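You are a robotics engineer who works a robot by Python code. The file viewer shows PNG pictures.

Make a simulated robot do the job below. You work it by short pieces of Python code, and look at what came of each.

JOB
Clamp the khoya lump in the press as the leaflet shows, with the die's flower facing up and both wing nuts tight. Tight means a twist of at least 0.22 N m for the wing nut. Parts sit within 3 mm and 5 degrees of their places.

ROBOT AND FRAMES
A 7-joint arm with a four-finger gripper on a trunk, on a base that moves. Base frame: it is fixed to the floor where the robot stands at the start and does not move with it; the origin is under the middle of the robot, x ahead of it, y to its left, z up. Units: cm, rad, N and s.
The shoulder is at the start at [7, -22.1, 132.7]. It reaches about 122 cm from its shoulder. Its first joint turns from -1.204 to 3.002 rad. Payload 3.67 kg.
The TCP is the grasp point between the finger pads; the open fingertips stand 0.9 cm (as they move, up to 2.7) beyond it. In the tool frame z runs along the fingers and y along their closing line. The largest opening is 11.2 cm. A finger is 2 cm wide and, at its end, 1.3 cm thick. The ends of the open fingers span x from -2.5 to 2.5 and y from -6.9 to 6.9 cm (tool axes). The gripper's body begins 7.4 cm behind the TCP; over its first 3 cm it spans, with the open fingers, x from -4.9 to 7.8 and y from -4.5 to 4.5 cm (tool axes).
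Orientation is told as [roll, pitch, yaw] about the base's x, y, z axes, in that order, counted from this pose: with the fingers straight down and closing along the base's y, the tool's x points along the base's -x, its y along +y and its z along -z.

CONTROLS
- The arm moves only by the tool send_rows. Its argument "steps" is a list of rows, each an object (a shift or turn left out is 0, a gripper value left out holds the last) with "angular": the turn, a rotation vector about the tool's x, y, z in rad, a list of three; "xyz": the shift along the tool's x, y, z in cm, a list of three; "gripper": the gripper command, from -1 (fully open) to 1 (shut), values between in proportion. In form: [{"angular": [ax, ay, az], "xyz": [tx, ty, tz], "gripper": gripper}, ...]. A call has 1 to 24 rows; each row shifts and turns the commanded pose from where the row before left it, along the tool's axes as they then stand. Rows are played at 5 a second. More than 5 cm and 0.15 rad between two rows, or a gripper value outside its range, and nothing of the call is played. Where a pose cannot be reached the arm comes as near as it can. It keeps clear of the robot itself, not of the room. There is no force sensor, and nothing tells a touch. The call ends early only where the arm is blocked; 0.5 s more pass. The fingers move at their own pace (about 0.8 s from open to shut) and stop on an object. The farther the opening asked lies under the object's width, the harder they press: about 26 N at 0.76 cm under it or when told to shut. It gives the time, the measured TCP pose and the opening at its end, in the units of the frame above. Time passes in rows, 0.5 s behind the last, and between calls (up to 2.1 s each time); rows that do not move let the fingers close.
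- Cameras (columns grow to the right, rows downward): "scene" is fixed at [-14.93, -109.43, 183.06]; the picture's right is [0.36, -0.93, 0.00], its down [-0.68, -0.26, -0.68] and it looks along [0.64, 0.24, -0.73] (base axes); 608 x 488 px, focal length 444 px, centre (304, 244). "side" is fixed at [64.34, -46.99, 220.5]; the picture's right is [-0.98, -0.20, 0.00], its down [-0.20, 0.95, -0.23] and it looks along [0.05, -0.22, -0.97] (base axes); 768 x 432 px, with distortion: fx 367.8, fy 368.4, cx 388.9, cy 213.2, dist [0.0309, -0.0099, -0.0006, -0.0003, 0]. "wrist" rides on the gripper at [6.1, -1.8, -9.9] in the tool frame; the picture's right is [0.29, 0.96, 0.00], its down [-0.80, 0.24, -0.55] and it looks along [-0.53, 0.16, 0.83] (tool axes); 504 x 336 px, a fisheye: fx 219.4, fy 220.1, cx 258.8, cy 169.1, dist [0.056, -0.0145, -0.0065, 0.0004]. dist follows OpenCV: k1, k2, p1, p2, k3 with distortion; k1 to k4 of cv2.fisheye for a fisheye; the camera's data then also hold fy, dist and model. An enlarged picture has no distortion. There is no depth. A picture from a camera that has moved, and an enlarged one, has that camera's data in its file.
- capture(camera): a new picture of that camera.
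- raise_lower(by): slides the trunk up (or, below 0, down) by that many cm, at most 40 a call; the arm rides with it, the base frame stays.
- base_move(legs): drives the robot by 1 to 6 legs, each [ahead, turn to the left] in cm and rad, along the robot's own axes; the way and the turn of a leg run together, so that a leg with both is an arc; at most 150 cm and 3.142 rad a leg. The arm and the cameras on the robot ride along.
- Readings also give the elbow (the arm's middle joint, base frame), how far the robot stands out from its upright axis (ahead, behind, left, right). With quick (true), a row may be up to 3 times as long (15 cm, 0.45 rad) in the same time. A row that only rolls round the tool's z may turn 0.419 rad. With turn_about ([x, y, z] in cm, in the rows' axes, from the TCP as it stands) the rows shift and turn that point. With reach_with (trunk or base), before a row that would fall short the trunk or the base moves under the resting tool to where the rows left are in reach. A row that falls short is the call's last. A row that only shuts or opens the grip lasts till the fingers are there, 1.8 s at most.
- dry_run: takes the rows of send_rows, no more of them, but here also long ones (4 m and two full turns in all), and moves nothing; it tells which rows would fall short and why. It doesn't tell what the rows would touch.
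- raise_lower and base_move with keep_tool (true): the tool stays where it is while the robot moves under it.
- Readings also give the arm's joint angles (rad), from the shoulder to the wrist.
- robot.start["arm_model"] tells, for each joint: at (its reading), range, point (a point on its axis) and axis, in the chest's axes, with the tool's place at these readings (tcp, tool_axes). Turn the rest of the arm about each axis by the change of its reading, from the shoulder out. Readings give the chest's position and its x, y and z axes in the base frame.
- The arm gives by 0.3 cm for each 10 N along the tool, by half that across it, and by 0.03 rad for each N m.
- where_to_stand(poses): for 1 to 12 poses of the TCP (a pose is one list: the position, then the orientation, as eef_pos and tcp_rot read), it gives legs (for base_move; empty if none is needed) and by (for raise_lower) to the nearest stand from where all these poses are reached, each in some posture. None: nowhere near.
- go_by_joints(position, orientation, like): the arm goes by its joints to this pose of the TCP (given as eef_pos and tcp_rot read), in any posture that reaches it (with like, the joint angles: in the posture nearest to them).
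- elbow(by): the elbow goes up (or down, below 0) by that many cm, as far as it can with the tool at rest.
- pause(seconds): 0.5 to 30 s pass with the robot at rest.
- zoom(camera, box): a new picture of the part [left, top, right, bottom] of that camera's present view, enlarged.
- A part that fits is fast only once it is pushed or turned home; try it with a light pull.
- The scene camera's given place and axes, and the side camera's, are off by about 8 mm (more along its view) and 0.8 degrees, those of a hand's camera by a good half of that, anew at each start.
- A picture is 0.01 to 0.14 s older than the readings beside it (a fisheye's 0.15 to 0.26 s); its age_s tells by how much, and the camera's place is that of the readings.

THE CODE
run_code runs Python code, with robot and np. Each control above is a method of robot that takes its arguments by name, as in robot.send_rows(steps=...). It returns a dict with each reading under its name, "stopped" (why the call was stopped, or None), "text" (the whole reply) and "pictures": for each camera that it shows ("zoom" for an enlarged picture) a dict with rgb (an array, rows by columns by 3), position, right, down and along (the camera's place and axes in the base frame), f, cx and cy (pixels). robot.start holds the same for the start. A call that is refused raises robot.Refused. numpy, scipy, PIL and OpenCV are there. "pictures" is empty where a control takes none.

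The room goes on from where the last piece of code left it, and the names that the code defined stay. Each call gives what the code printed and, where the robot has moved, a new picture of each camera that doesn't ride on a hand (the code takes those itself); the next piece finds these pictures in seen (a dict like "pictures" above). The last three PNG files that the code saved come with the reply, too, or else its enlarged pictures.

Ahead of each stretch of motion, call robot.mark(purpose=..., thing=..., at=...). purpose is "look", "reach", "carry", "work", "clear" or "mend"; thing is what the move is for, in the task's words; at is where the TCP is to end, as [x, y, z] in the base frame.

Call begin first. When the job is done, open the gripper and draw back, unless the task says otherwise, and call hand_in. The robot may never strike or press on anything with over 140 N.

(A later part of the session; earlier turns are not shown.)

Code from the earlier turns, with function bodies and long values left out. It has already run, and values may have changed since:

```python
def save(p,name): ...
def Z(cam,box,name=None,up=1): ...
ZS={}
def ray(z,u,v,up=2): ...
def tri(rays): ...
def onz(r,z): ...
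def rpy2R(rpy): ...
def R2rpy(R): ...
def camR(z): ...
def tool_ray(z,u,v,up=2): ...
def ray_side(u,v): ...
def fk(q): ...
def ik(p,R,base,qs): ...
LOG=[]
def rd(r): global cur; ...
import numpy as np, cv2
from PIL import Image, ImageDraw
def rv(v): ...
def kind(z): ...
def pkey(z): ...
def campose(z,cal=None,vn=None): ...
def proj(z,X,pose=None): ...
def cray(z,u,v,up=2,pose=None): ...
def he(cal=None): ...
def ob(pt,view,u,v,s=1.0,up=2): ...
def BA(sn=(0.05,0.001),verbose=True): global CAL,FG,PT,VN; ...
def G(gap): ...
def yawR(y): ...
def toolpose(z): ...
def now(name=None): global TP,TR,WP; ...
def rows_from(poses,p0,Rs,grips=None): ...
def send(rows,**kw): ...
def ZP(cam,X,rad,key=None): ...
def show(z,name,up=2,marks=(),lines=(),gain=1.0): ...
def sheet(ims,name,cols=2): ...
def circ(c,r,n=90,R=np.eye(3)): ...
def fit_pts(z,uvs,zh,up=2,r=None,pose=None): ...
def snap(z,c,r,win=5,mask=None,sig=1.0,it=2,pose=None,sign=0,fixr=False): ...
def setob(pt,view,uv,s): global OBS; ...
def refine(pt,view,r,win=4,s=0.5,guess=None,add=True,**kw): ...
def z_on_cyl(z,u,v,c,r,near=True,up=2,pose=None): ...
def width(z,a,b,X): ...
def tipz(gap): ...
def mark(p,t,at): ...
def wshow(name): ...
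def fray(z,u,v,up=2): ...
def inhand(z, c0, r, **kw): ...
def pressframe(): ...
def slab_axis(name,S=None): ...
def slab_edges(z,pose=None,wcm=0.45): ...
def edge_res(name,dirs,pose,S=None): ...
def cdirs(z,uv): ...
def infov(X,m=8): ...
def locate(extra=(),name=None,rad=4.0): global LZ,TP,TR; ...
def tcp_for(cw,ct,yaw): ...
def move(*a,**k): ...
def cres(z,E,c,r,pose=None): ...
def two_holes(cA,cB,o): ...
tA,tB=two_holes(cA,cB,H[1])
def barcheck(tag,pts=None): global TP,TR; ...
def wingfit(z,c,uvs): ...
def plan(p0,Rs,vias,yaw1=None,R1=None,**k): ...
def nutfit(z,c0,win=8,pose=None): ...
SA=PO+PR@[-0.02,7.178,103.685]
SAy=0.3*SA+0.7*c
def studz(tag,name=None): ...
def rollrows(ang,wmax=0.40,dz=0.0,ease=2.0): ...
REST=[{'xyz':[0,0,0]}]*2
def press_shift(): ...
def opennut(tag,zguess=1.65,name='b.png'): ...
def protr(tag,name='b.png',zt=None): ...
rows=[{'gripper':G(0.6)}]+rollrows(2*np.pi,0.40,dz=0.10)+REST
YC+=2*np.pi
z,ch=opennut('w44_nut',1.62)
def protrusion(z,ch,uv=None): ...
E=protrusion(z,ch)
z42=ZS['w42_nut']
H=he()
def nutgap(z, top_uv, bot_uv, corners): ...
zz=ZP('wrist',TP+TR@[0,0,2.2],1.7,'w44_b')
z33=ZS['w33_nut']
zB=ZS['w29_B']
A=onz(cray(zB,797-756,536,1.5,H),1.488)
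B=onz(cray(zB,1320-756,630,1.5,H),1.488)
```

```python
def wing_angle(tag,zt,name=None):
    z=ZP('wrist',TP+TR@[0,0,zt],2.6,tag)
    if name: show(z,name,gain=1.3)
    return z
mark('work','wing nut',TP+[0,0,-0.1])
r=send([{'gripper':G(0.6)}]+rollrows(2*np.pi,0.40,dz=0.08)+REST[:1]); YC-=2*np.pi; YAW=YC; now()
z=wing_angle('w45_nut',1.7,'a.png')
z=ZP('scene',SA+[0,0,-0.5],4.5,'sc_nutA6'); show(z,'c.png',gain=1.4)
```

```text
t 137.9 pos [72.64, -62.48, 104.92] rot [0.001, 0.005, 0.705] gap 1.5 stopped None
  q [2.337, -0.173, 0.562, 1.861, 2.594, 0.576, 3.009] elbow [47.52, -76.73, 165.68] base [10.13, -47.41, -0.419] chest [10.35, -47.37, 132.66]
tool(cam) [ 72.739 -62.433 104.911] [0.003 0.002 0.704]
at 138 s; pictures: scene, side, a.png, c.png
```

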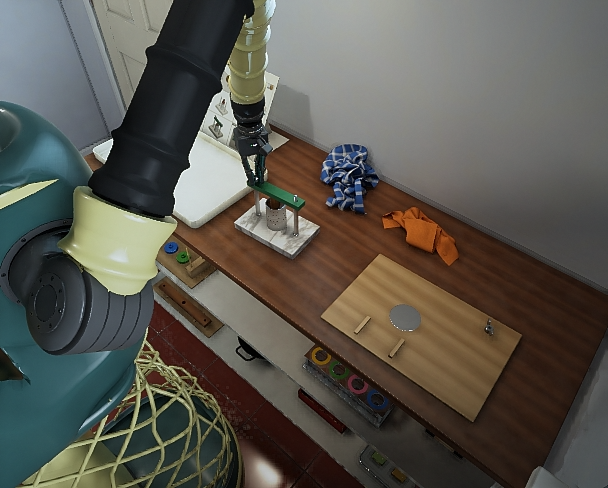

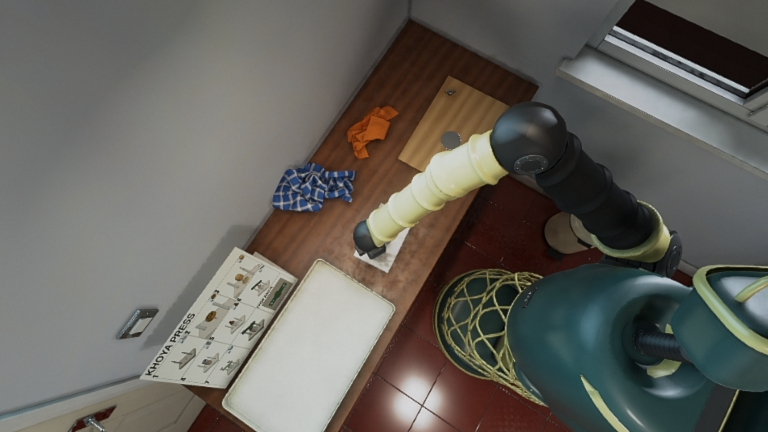

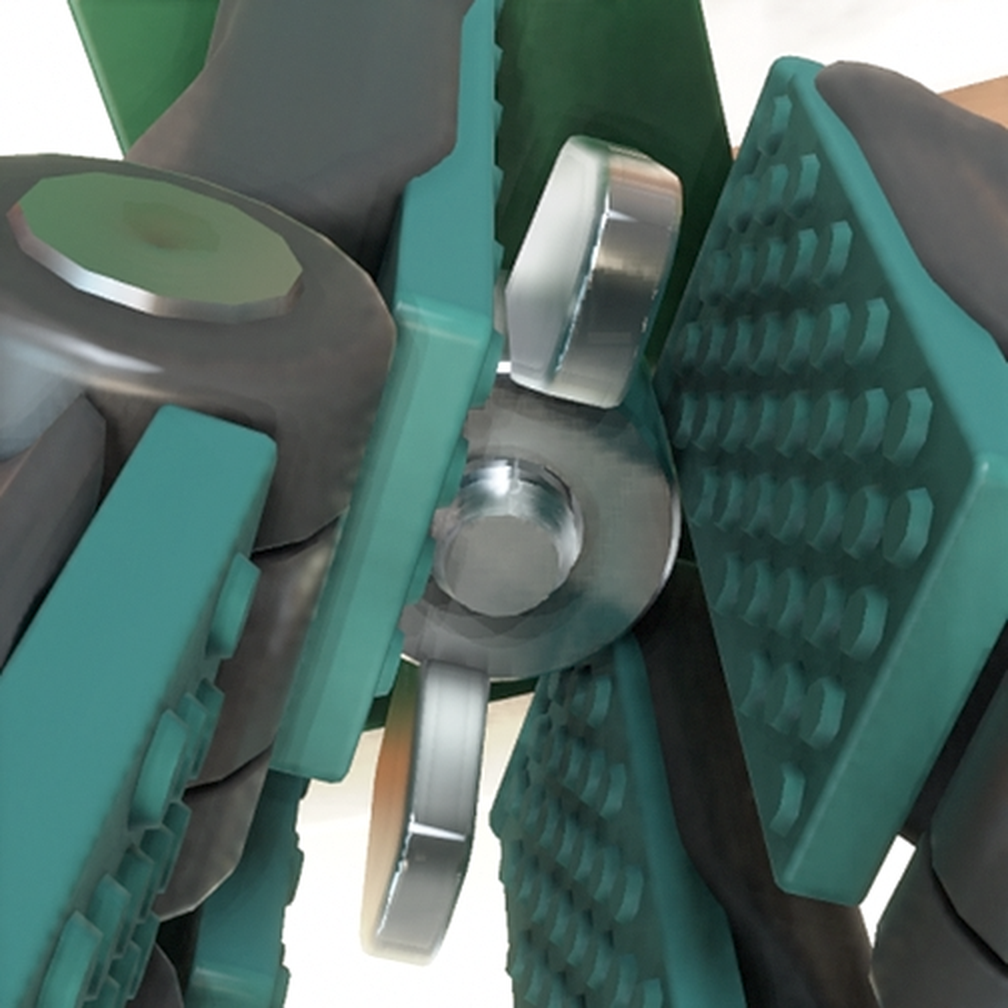

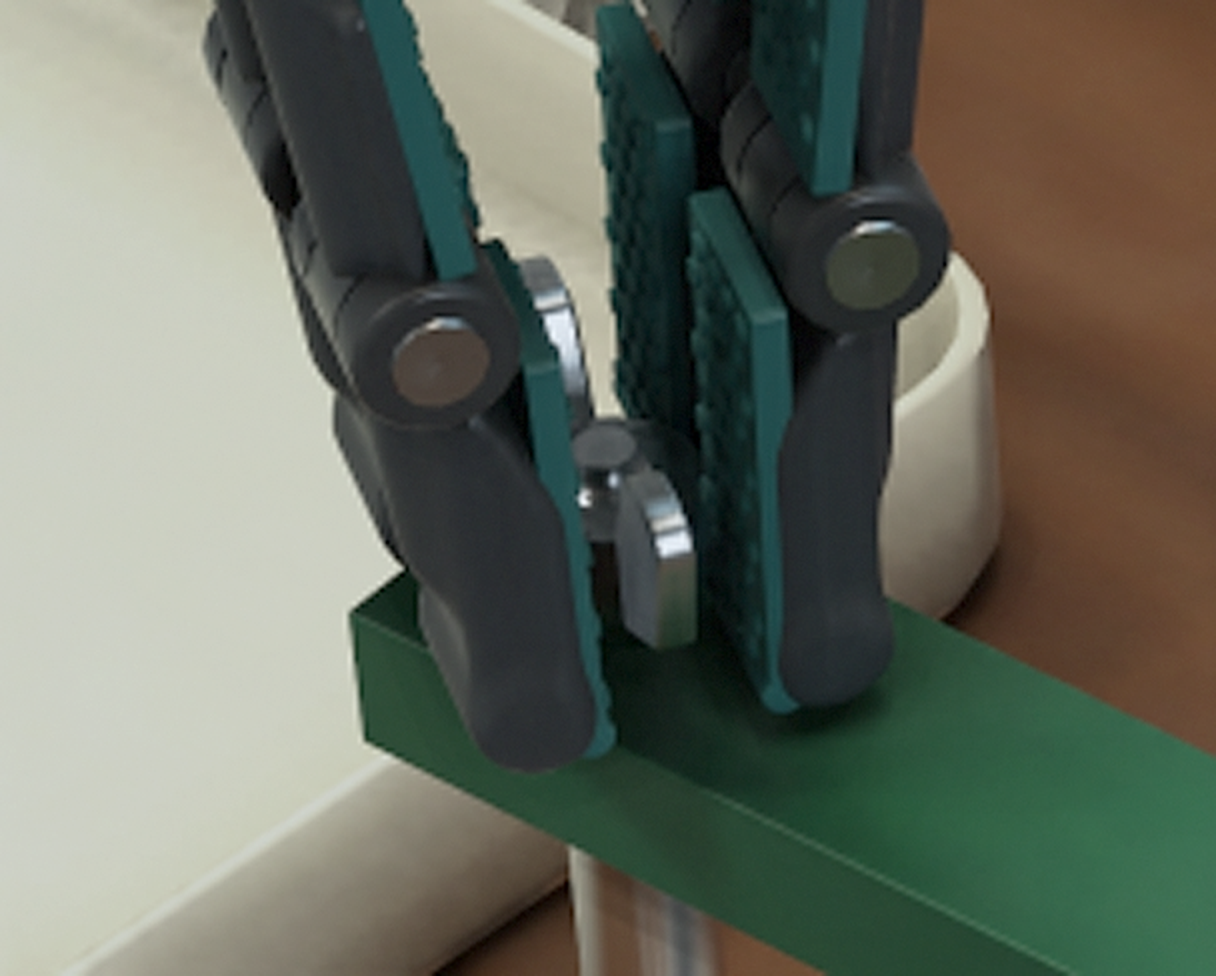

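```python
cA,rA,e=fit_pts(ZS['w30_A'],[(415,190),(343,280),(465,250),(390,346)],-0.26,up=1.5,pose=H); cA,rA,e,E=snap(ZS['w30_A'],cA,rA,2.5,pose=H,sign=-1)
cB,rB,e=fit_pts(ZS['w30_B'],[(1136-756,474),(1079-756,508),(1194-756,510),(1138-756,544)],-0.26,up=1.5,pose=H)
a,b=two_holes(cA,cB,H[1]); print(a,b,rA,rB,'stud above bar',1.488-a[2])
mark('work','wing nut',TP)
r=send([{'gripper':G(5.6)}]+rollrows(-2*np.pi,0.41)+REST[:1]); YC+=2*np.pi; YAW=YC; now(); locate()
z,ch=opennut('w46_nut',1.58); print('stud in tool',TR.T@(SAy-TP))
E=protrusion(z,ch,(500,555)); show(z,'b.png',lines=[E],gain=1.6)
print(robot.dry_run(steps=[{'angular':[0,0,np.pi/8]}]*16)['text'])
```

```text
[ 7.058  0.048 -0.277] [-7.292  0.027 -0.277] 0.2964013200030622 0.29800410715335124 stud above bar 1.7654582473424676
t 142.7 pos [72.69, -62.43, 104.87] rot [-0.003, 0.001, 0.706] gap 5.56 stopped None
  q [1.815, 0.278, 1.189, 1.862, 1.716, 1.21, -2.756] elbow [48.76, -100.89, 143.74] base [10.13, -47.41, -0.419] chest [10.33, -47.36, 132.7]
tool(cam) [ 72.719 -62.495 104.982] [-0.002  0.001  0.707]
locate {'f': (65, -0.0), 'a': (39, -0.0), 'k': (83, 0.001)} corr [-0.073 -0.004  0.026] [ 0.64   1.472 -6.41 ]
  TP [ 72.666 -62.515 105.006] rpy [-0.     0.002  0.701] in press [  0.026   7.208 105.006]
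hub [ 0.079 -0.013  1.58 ] 0.9321567664842342 0.007746248977049039 -> [ 0.063 -0.007  1.612]
stud in tool [ 0.029 -0.006  1.321]
stud top [ 0.056 -0.025  1.104] r 0.2968 e 0.0141 protrusion 0.5084352874621612
every row is in reach
at 143 s; pictures: scene, side, b.png
```

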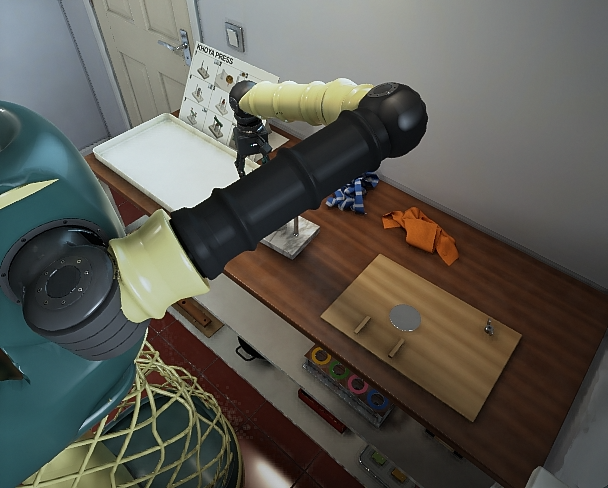

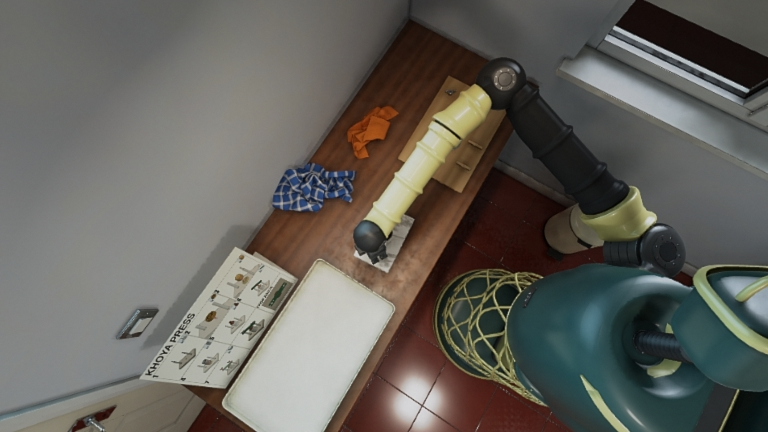

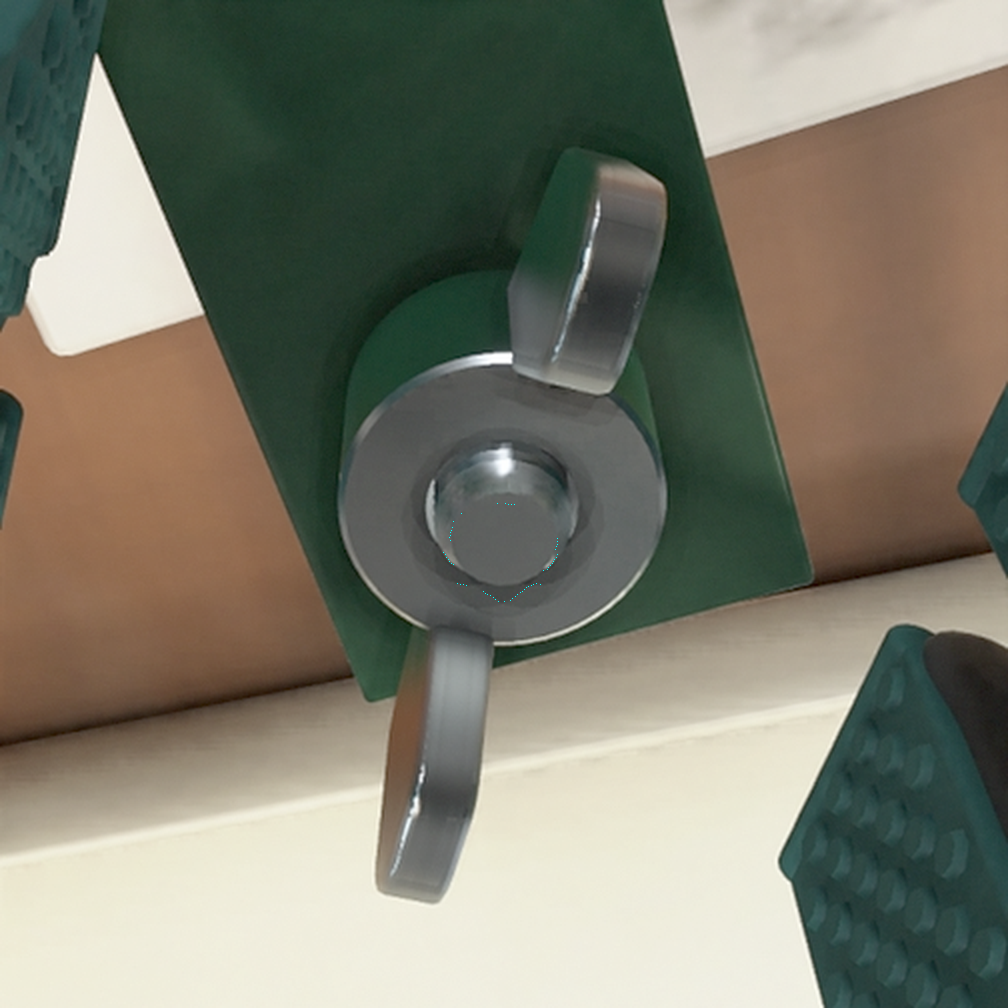

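```python
wrap=lambda a:(a+np.pi)%(2*np.pi)-np.pi
CROPS=[]
def state(r,zt=1.6):
    global WP,TP,TR
    WP=robot.capture(camera='wrist')['pictures']['wrist']; TP,TR=toolpose(WP)
    lag=(wrap(r['tcp_rot'][2]-YC)+wrap(R2rpy(TR)[2]-YC))/2
    z=Z('wrist',[225,105,305,195]); im=show(z,None,0.7,gain=1.3); ImageDraw.Draw(im).text((3,3),'%.2f lag %.4f gap %.2f'%(YC,lag,r['finger_gap']),fill=(255,255,0)); CROPS.append(im)
    print('YC %.3f lag %.4f (%.3f %.4f) gap %.2f q7 %.3f z %.2f'%(YC,lag,wrap(r['tcp_rot'][2]-YC),wrap(R2rpy(TR)[2]-YC),r['finger_gap'],r['joint angles'][6],TP[2]),r['stopped'])
    return lag
def turn(a,pre=(),w=0.40,rest=1):
    global YC,YAW
    rows=list(pre)+(rollrows(a,w) if abs(a)>0.41 else [{'angular':[0,0,a/2]}]*2)+REST[:rest]
    r=robot.send_rows(steps=rows); YC-=a; YAW=YC; LOG.append({k:v for k,v in r.items() if k!='pictures'}); return r
mark('work','wing nut',TP)
r=turn(3.6,pre=[{'gripper':G(0.6)}]); lag=state(r)
while lag<0.006 and r['finger_gap']<1.56 and YC>-5.2 and not r['stopped']:
    r=turn(0.42-0.01); lag=state(r)
sheet(CROPS,'a.png',4)
```

```text
YC -2.896 lag -0.0019 (-0.001 -0.0026) gap 1.48 q7 0.770 z 105.07 None
YC -3.306 lag 0.0028 (0.002 0.0041) gap 1.48 q7 1.148 z 105.09 None
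YC -3.716 lag 0.0014 (0.003 0.0001) gap 1.48 q7 1.532 z 104.92 None
YC -4.126 lag -0.0014 (-0.002 -0.0004) gap 1.48 q7 1.899 z 104.91 None
YC -4.536 lag -0.0014 (-0.000 -0.0025) gap 1.48 q7 2.248 z 104.95 None
YC -4.946 lag 0.0004 (0.001 0.0003) gap 1.48 q7 2.574 z 105.06 None
YC -5.356 lag -0.0025 (-0.003 -0.0017) gap 1.48 q7 2.869 z 104.82 None
at 151 s; pictures: scene, side, a.png
```

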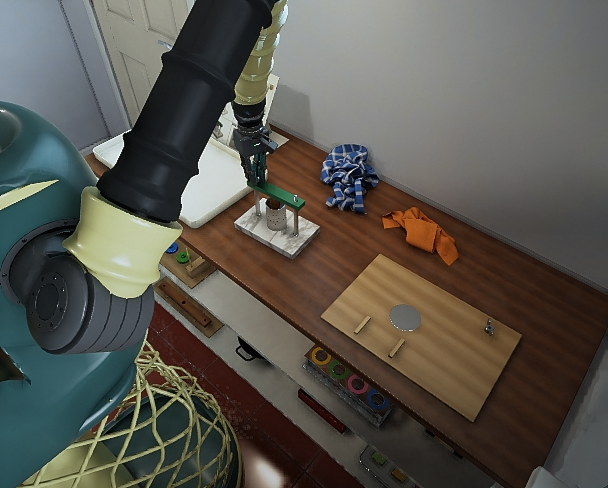

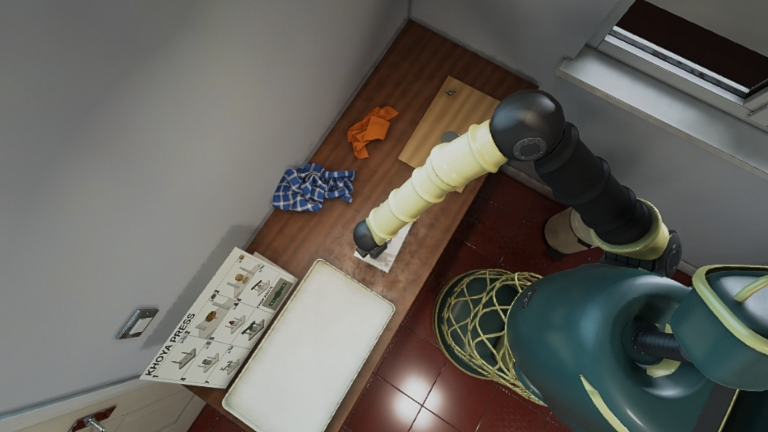

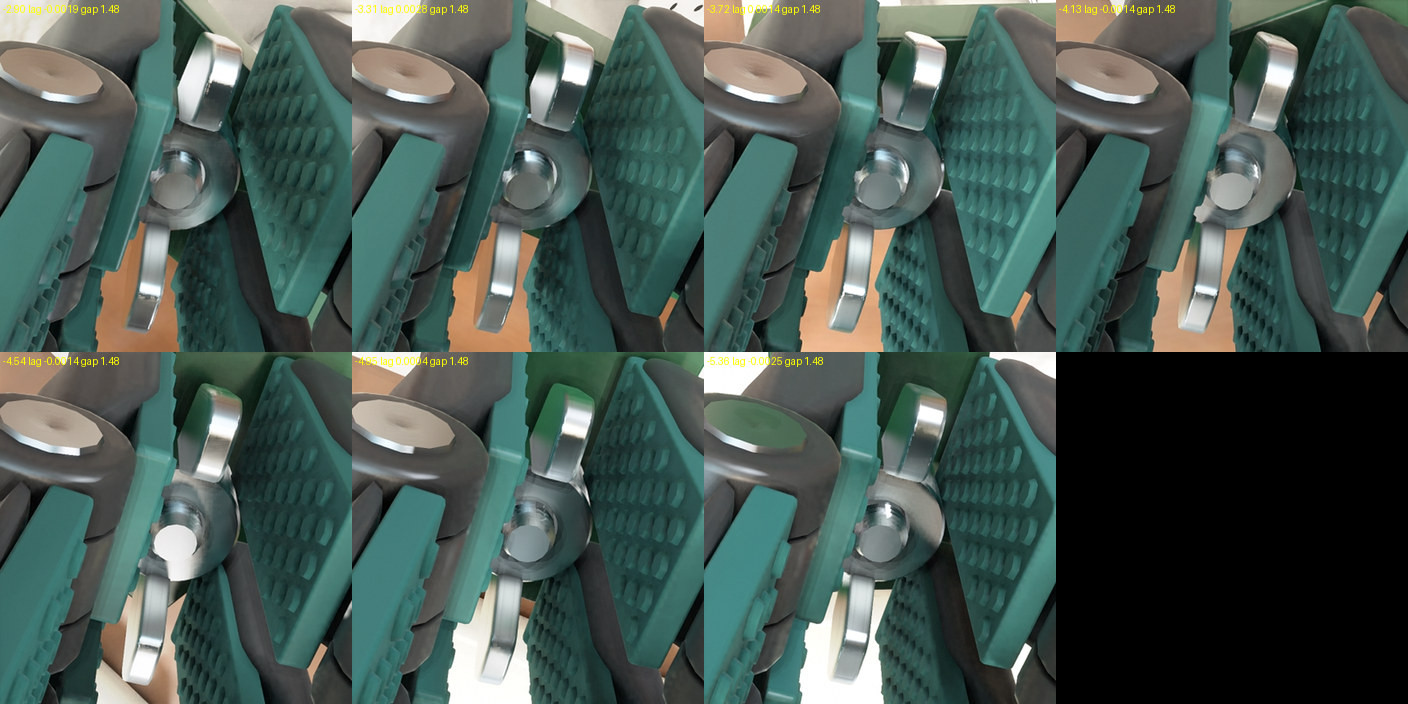

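```python
mark('work','wing nut',TP)
r=turn(-np.pi,pre=[{'gripper':G(5.6)}],rest=2); now(); locate()
z,ch=opennut('w47_nut',1.62)
z=ZP('scene',SA+[0,0,-1],3.5,'sc_nutA7'); show(z,'c.png',gain=1.5)
```

```text
tool(cam) [ 72.713 -62.517 105.097] [ 0.002 -0.001 -2.214]
locate {'f': (55, -0.001), 'b': (28, -0.001), 'k': (42, 0.002)} corr [-0.051 -0.042  0.032] [-1.515  0.965 -2.929]
  TP [ 72.635 -62.567 105.14 ] rpy [ 0.002 -0.002 -2.217] in press [  0.011   7.149 105.14 ]
hub [ 0.177 -0.122  1.62 ] 0.8988414012229982 0.015148585552360134 -> [-0.031 -0.048  2.043]
at 154 s; pictures: scene, side, b.png, c.png
```

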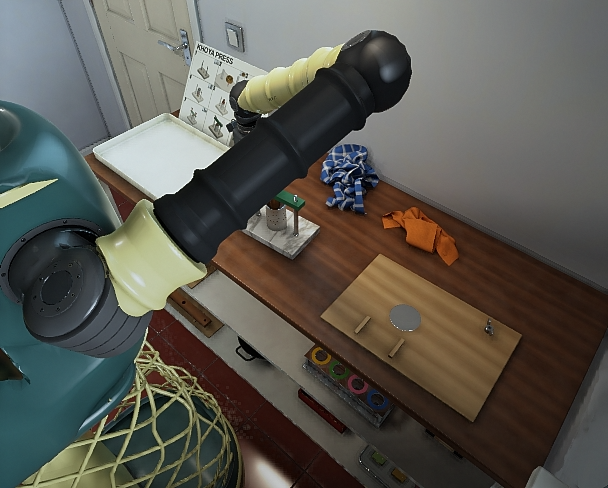

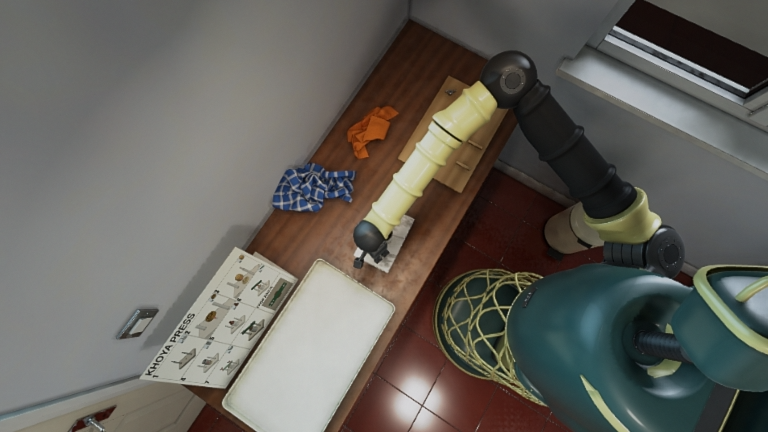

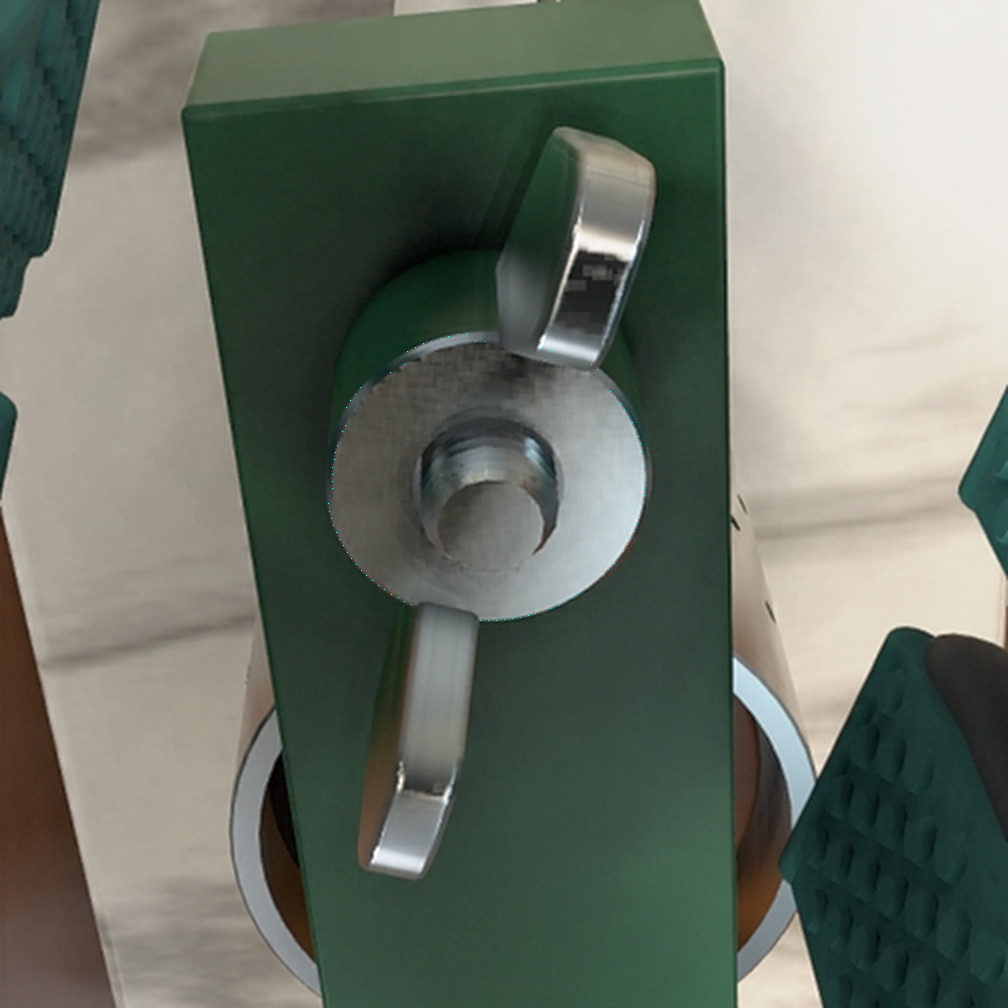

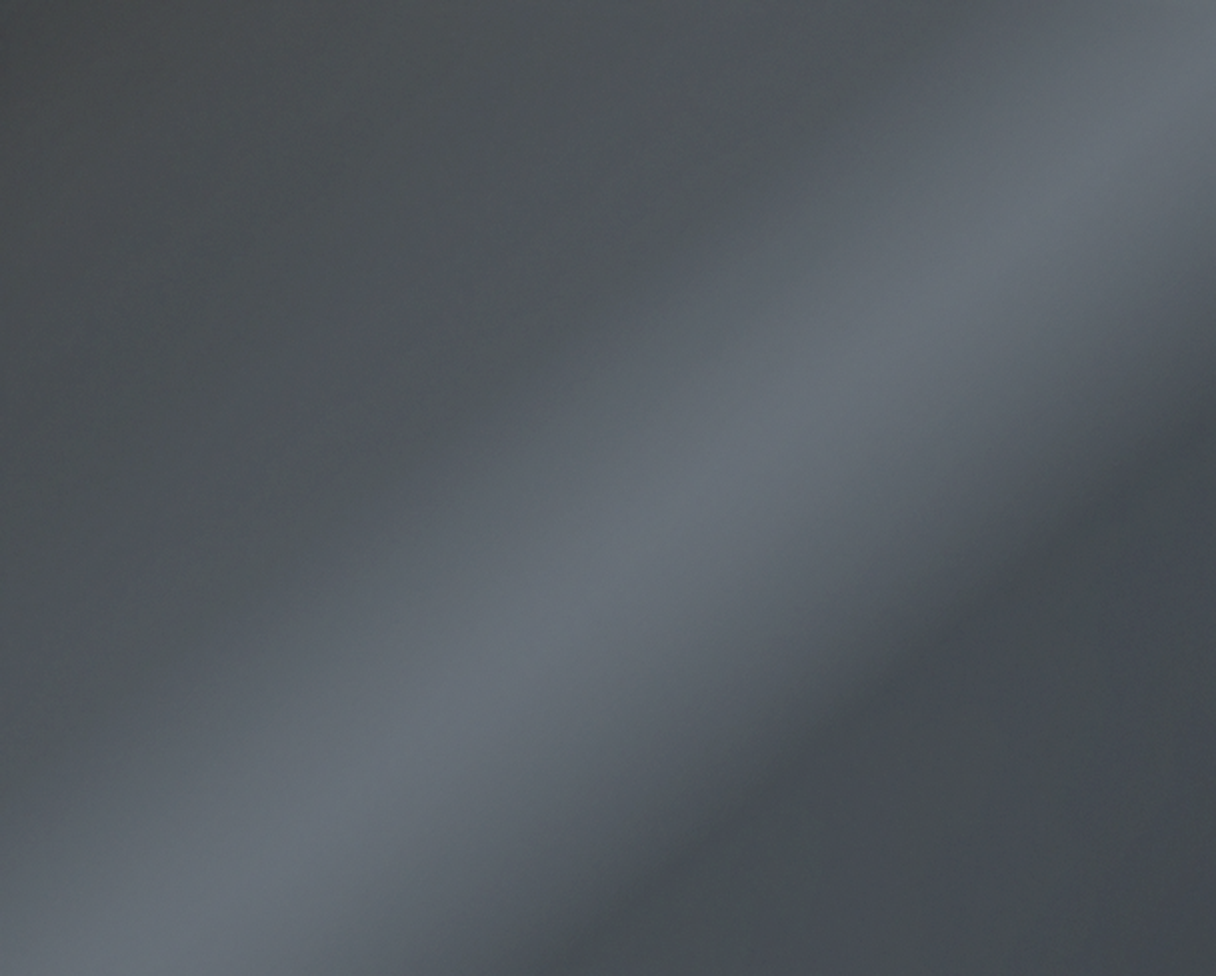

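```python
CROPS=[]
mark('work','wing nut',TP+[0,0,-0.12])
r=turn(0.4,pre=[{'xyz':[0,0,0.12],'gripper':G(3.0)},{'gripper':G(0.6)}]); lag=state(r)
while lag<0.006 and r['finger_gap']<1.56 and YC>-5.05 and not r['stopped']:
    r=turn(0.40); lag=state(r)
sheet(CROPS,'a.png',4)
```

```text
YC -2.614 lag -0.0030 (-0.003 -0.0032) gap 1.53 q7 0.508 z 105.03 None
YC -3.014 lag 0.0013 (0.003 -0.0007) gap 1.50 q7 0.885 z 105.02 None
YC -3.414 lag -0.0008 (0.000 -0.0017) gap 1.57 q7 1.257 z 104.92 None
at 157 s; pictures: scene, side, a.png
```

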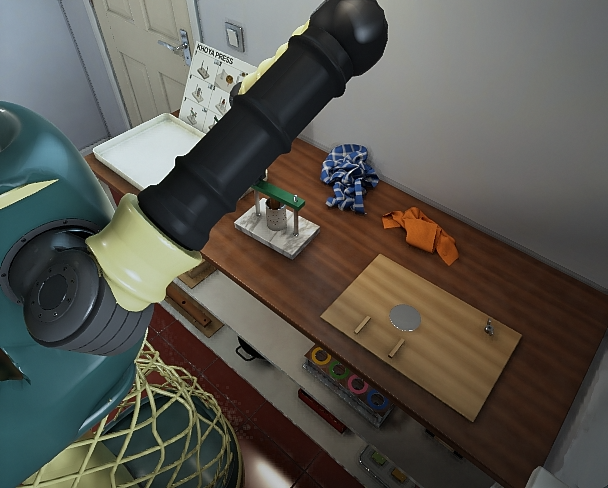

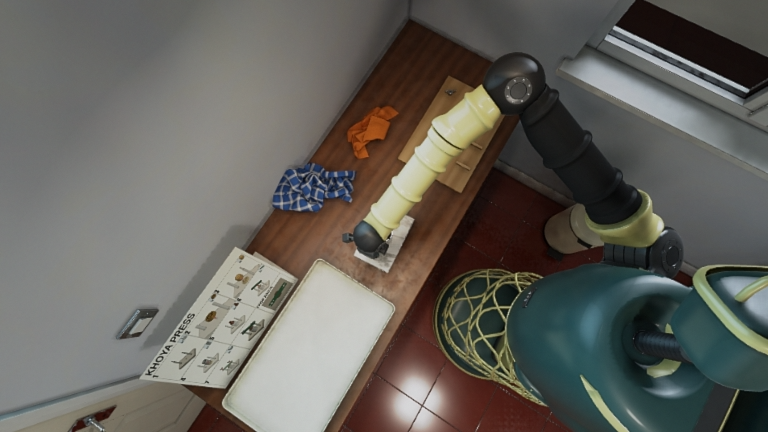

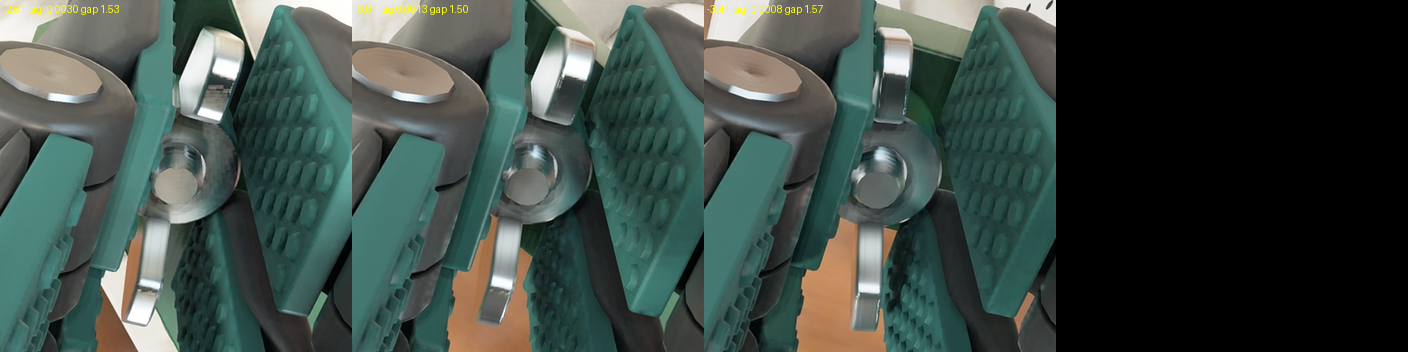

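```python
z=ZP('wrist',TP+TR@[0,0,1.5],2.8,'w48_nut'); show(z,'b.png',gain=1.3)
locate(); print('yaw vis lag',wrap(R2rpy(TR)[2]-YC)); press_shift()
```

```text
locate {'a': (68, 0.001), 'b': (46, -0.003), 'k': (119, 0.0)} corr [-0.016 -0.153  0.035] [-2.61   0.687  5.031]
  TP [ 72.683 -62.575 104.962] rpy [ 0.002 -0.004  2.872] in press [  0.059   7.154 104.962]
yaw vis lag 0.003302590504482339
press check [('k', 34, -0.042), ('k', 10, -0.05), ('a', 15, -0.009)] studB [  0.032  -7.152 103.685] 0.296 0.004
at 157 s; pictures: b.png
```

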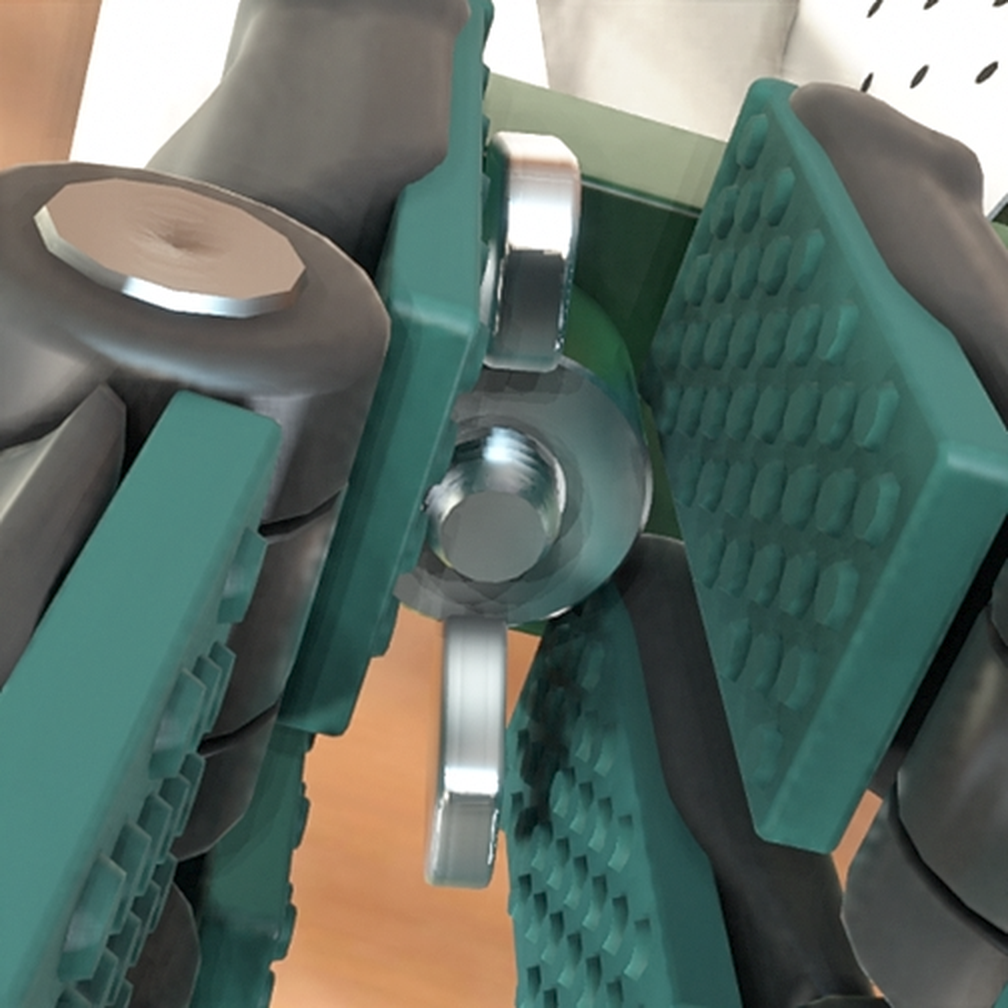

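```python
H=he()
def wang(z,a,b,zt):
    A=onz(cray(z,*a,2,H),zt); B=onz(cray(z,*b,2,H),zt); d=A-B; return np.arctan2(d[1],d[0]),(A+B)/2,np.linalg.norm(d)/2
print('now',wang(z,(541,215),(464,835),0.7)); print('before',wang(ZS['w45_nut'],(640,235),(430,880),0.5))
mark('work','wing nut',TP)
r=turn(0.10,rest=2); lag=state(r); locate(); print('yaw vis lag',wrap(R2rpy(TR)[2]-YC))
z=ZP('wrist',TP+TR@[0,0,1.5],2.8,'w49_nut'); show(z,'b.png',gain=1.3); press_shift()
```

```text
now (np.float64(-0.19541789834267081), array([ 0.187, -0.077,  0.7  ]), np.float64(1.8875555375925601))
before (np.float64(-0.03154653443019575), array([ 0.291, -0.001,  0.5  ]), np.float64(1.8126394705801907))
YC -3.514 lag 0.0088 (0.009 0.0085) gap 1.46 q7 1.344 z 105.06 None
locate {'a': (63, 0.002), 'b': (46, 0.001), 'k': (106, 0.003)} corr [-0.071 -0.087 -0.077] [-0.606  0.602 -1.911]
  TP [ 72.615 -62.571 104.991] rpy [ 0.002 -0.004  2.776] in press [ -0.008   7.14  104.991]
yaw vis lag 0.00656245945727818
press check [('k', 34, -0.042), ('k', 10, -0.051), ('a', 15, -0.009)] studB [  0.033  -7.152 103.685] 0.296 0.004
at 158 s; pictures: scene, side, b.png
```

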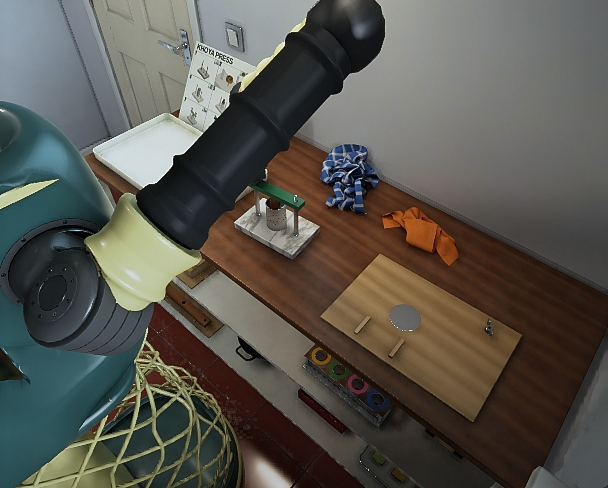

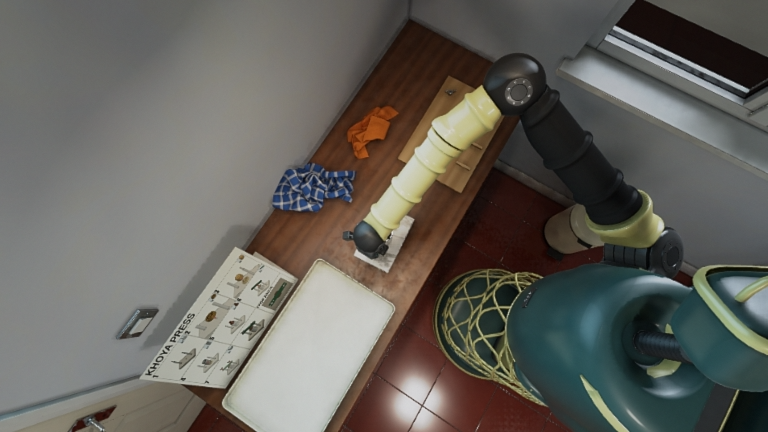

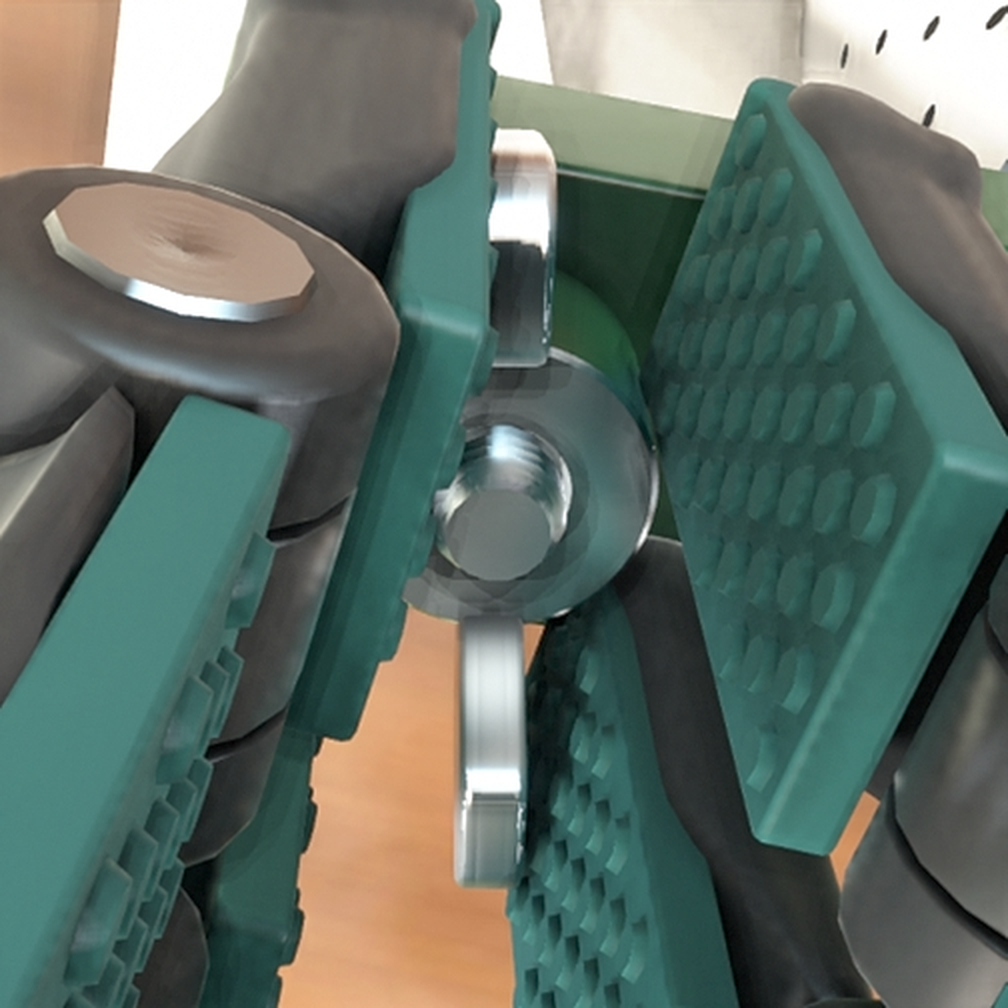

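```python
import inspect
print(YC,YAW,REST)
wshow('w.png')
```

```text
-3.5142220392306216 -3.5142220392306216 [{'xyz': [0, 0, 0]}, {'xyz': [0, 0, 0]}]
at 158 s; pictures: w.png
```

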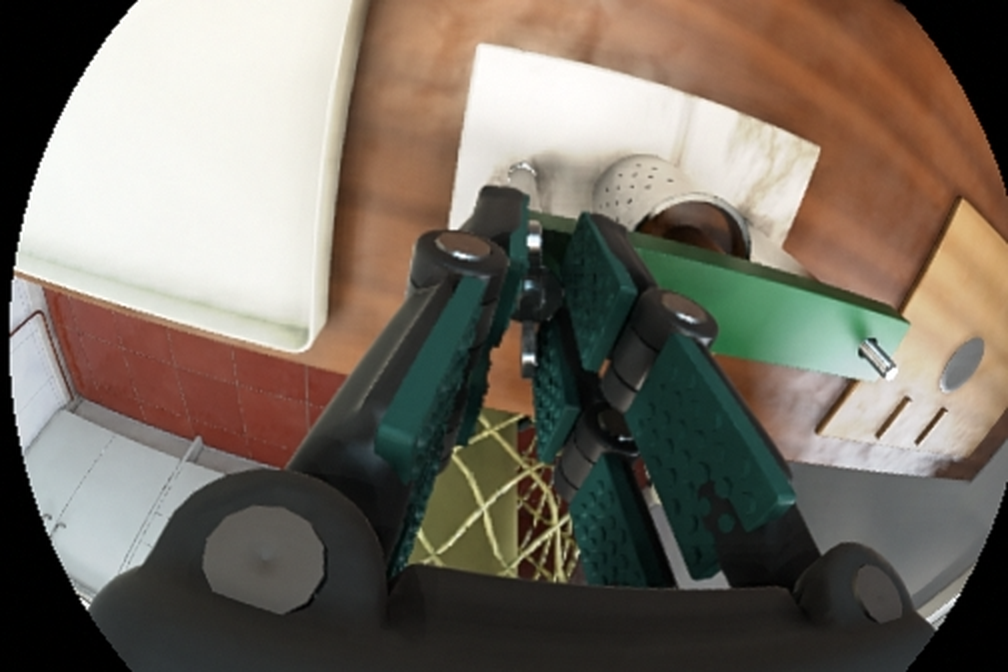

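```python
mark('work','wing nut',TP)
r=turn(0.08,rest=2); state(r)
sheet(CROPS[-4:],'c.png',4)
press_shift()
```

```text
YC -3.594 lag 0.0067 (0.006 0.0073) gap 1.51 q7 1.415 z 105.04 None
press check [('k', 34, -0.041), ('k', 11, -0.05), ('a', 14, -0.009)] studB [  0.032  -7.153 103.685] 0.296 0.004
at 159 s; pictures: scene, side, c.png
```

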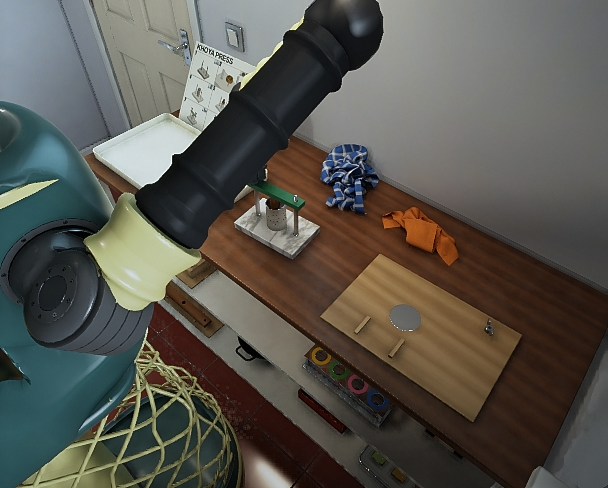

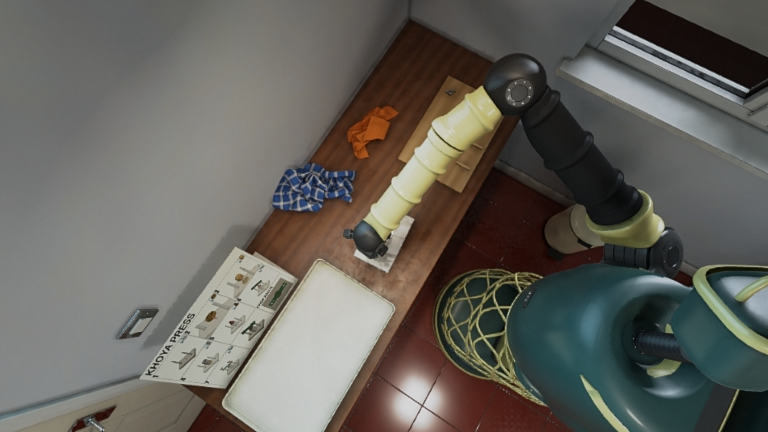

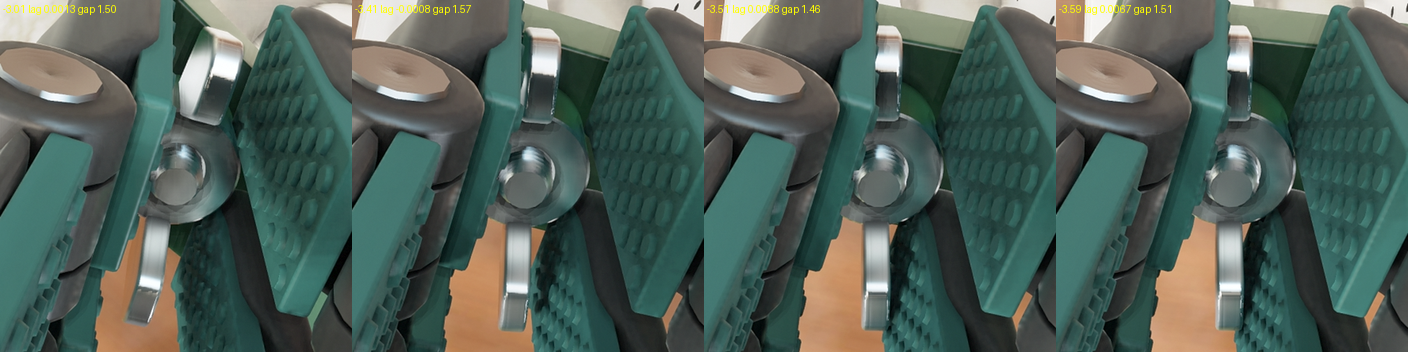

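```python
r=turn(0.12,rest=2); state(r)
sheet(CROPS[-4:],'c.png',4)
press_shift()
```

```text
YC -3.714 lag 0.0148 (0.016 0.0136) gap 1.57 q7 1.520 z 104.94 None
press check [('k', 34, -0.042), ('k', 11, -0.051), ('a', 15, -0.009)] studB [  0.032  -7.152 103.685] 0.296 0.004
at 160 s; pictures: scene, side, c.png
```

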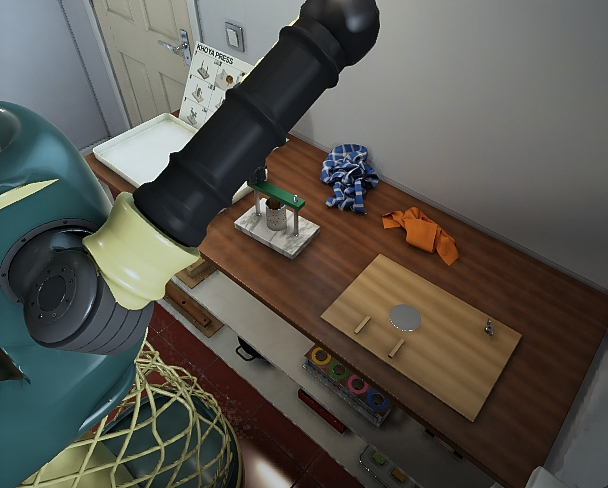

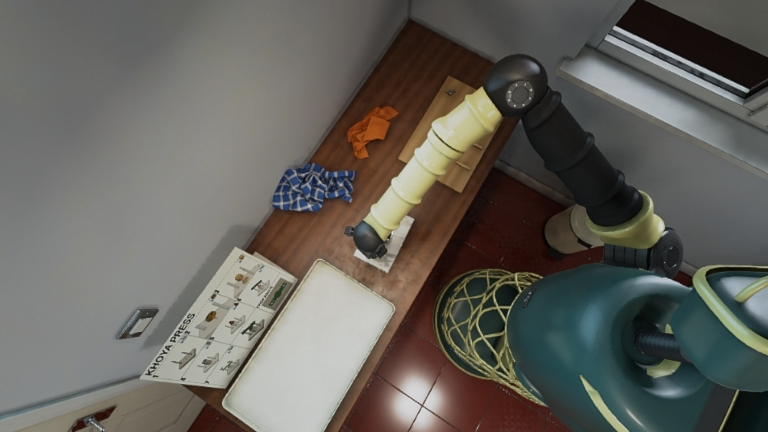

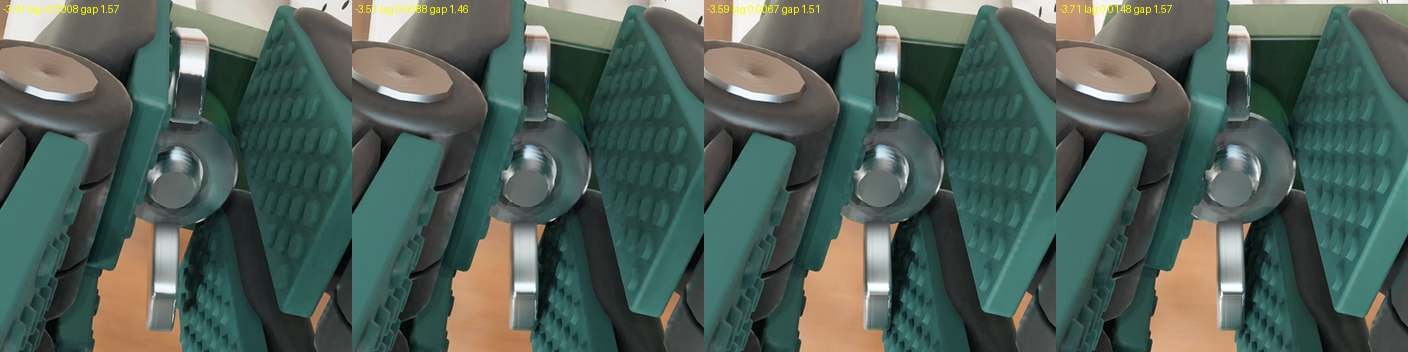

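```python
now(); locate(); y_load=R2rpy(TR)[2]; WPload=WP
mark('clear','wing nut',TP)
r=rd(robot.send_rows(steps=[{'gripper':G(4.6)}]))
now(); locate(); y_free=R2rpy(TR)[2]
print('loaded',wrap(y_load-YC),'free',wrap(y_free-YC),'diff',wrap(y_load-y_free),'-> Nm',wrap(y_load-y_free)/0.03)
wshow('w.png')
```

```text
tool(cam) [ 72.572 -62.291 104.94 ] [ 0.002 -0.003  2.583]
locate {'b': (48, -0.0), 'a': (49, 0.002), 'k': (95, -0.0)} corr [ 0.018 -0.19   0.011] [-2.845 -0.193 -1.116]
  TP [ 72.594 -62.502 104.945] rpy [ 0.004 -0.001  2.581] in press [ -0.047   7.201 104.945]
t 162.1 pos [72.49, -62.26, 104.92] rot [0.001, -0.003, 2.564] gap 4.56 stopped None
  q [2.112, 0.094, 0.843, 1.862, 2.04, 0.853, 1.538] elbow [48.71, -90.77, 157.38] base [10.13, -47.41, -0.419] chest [10.4, -47.36, 132.68]
tool(cam) [ 72.688 -62.333 104.997] [ 0.004 -0.003  2.564]
locate {'b': (49, 0.0), 'a': (34, 0.002), 'k': (97, 0.002)} corr [-0.099 -0.152 -0.09 ] [-1.615  1.079 -2.083]
  TP [ 72.582 -62.488 104.91 ] rpy [ 0.006 -0.003  2.562] in press [ -0.062   7.211 104.91 ]
loaded 0.012442738261492892 free -0.006650456162965668 diff 0.019093194424458115 -> Nm 0.6364398141486038
at 162 s; pictures: scene, side, w.png
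```

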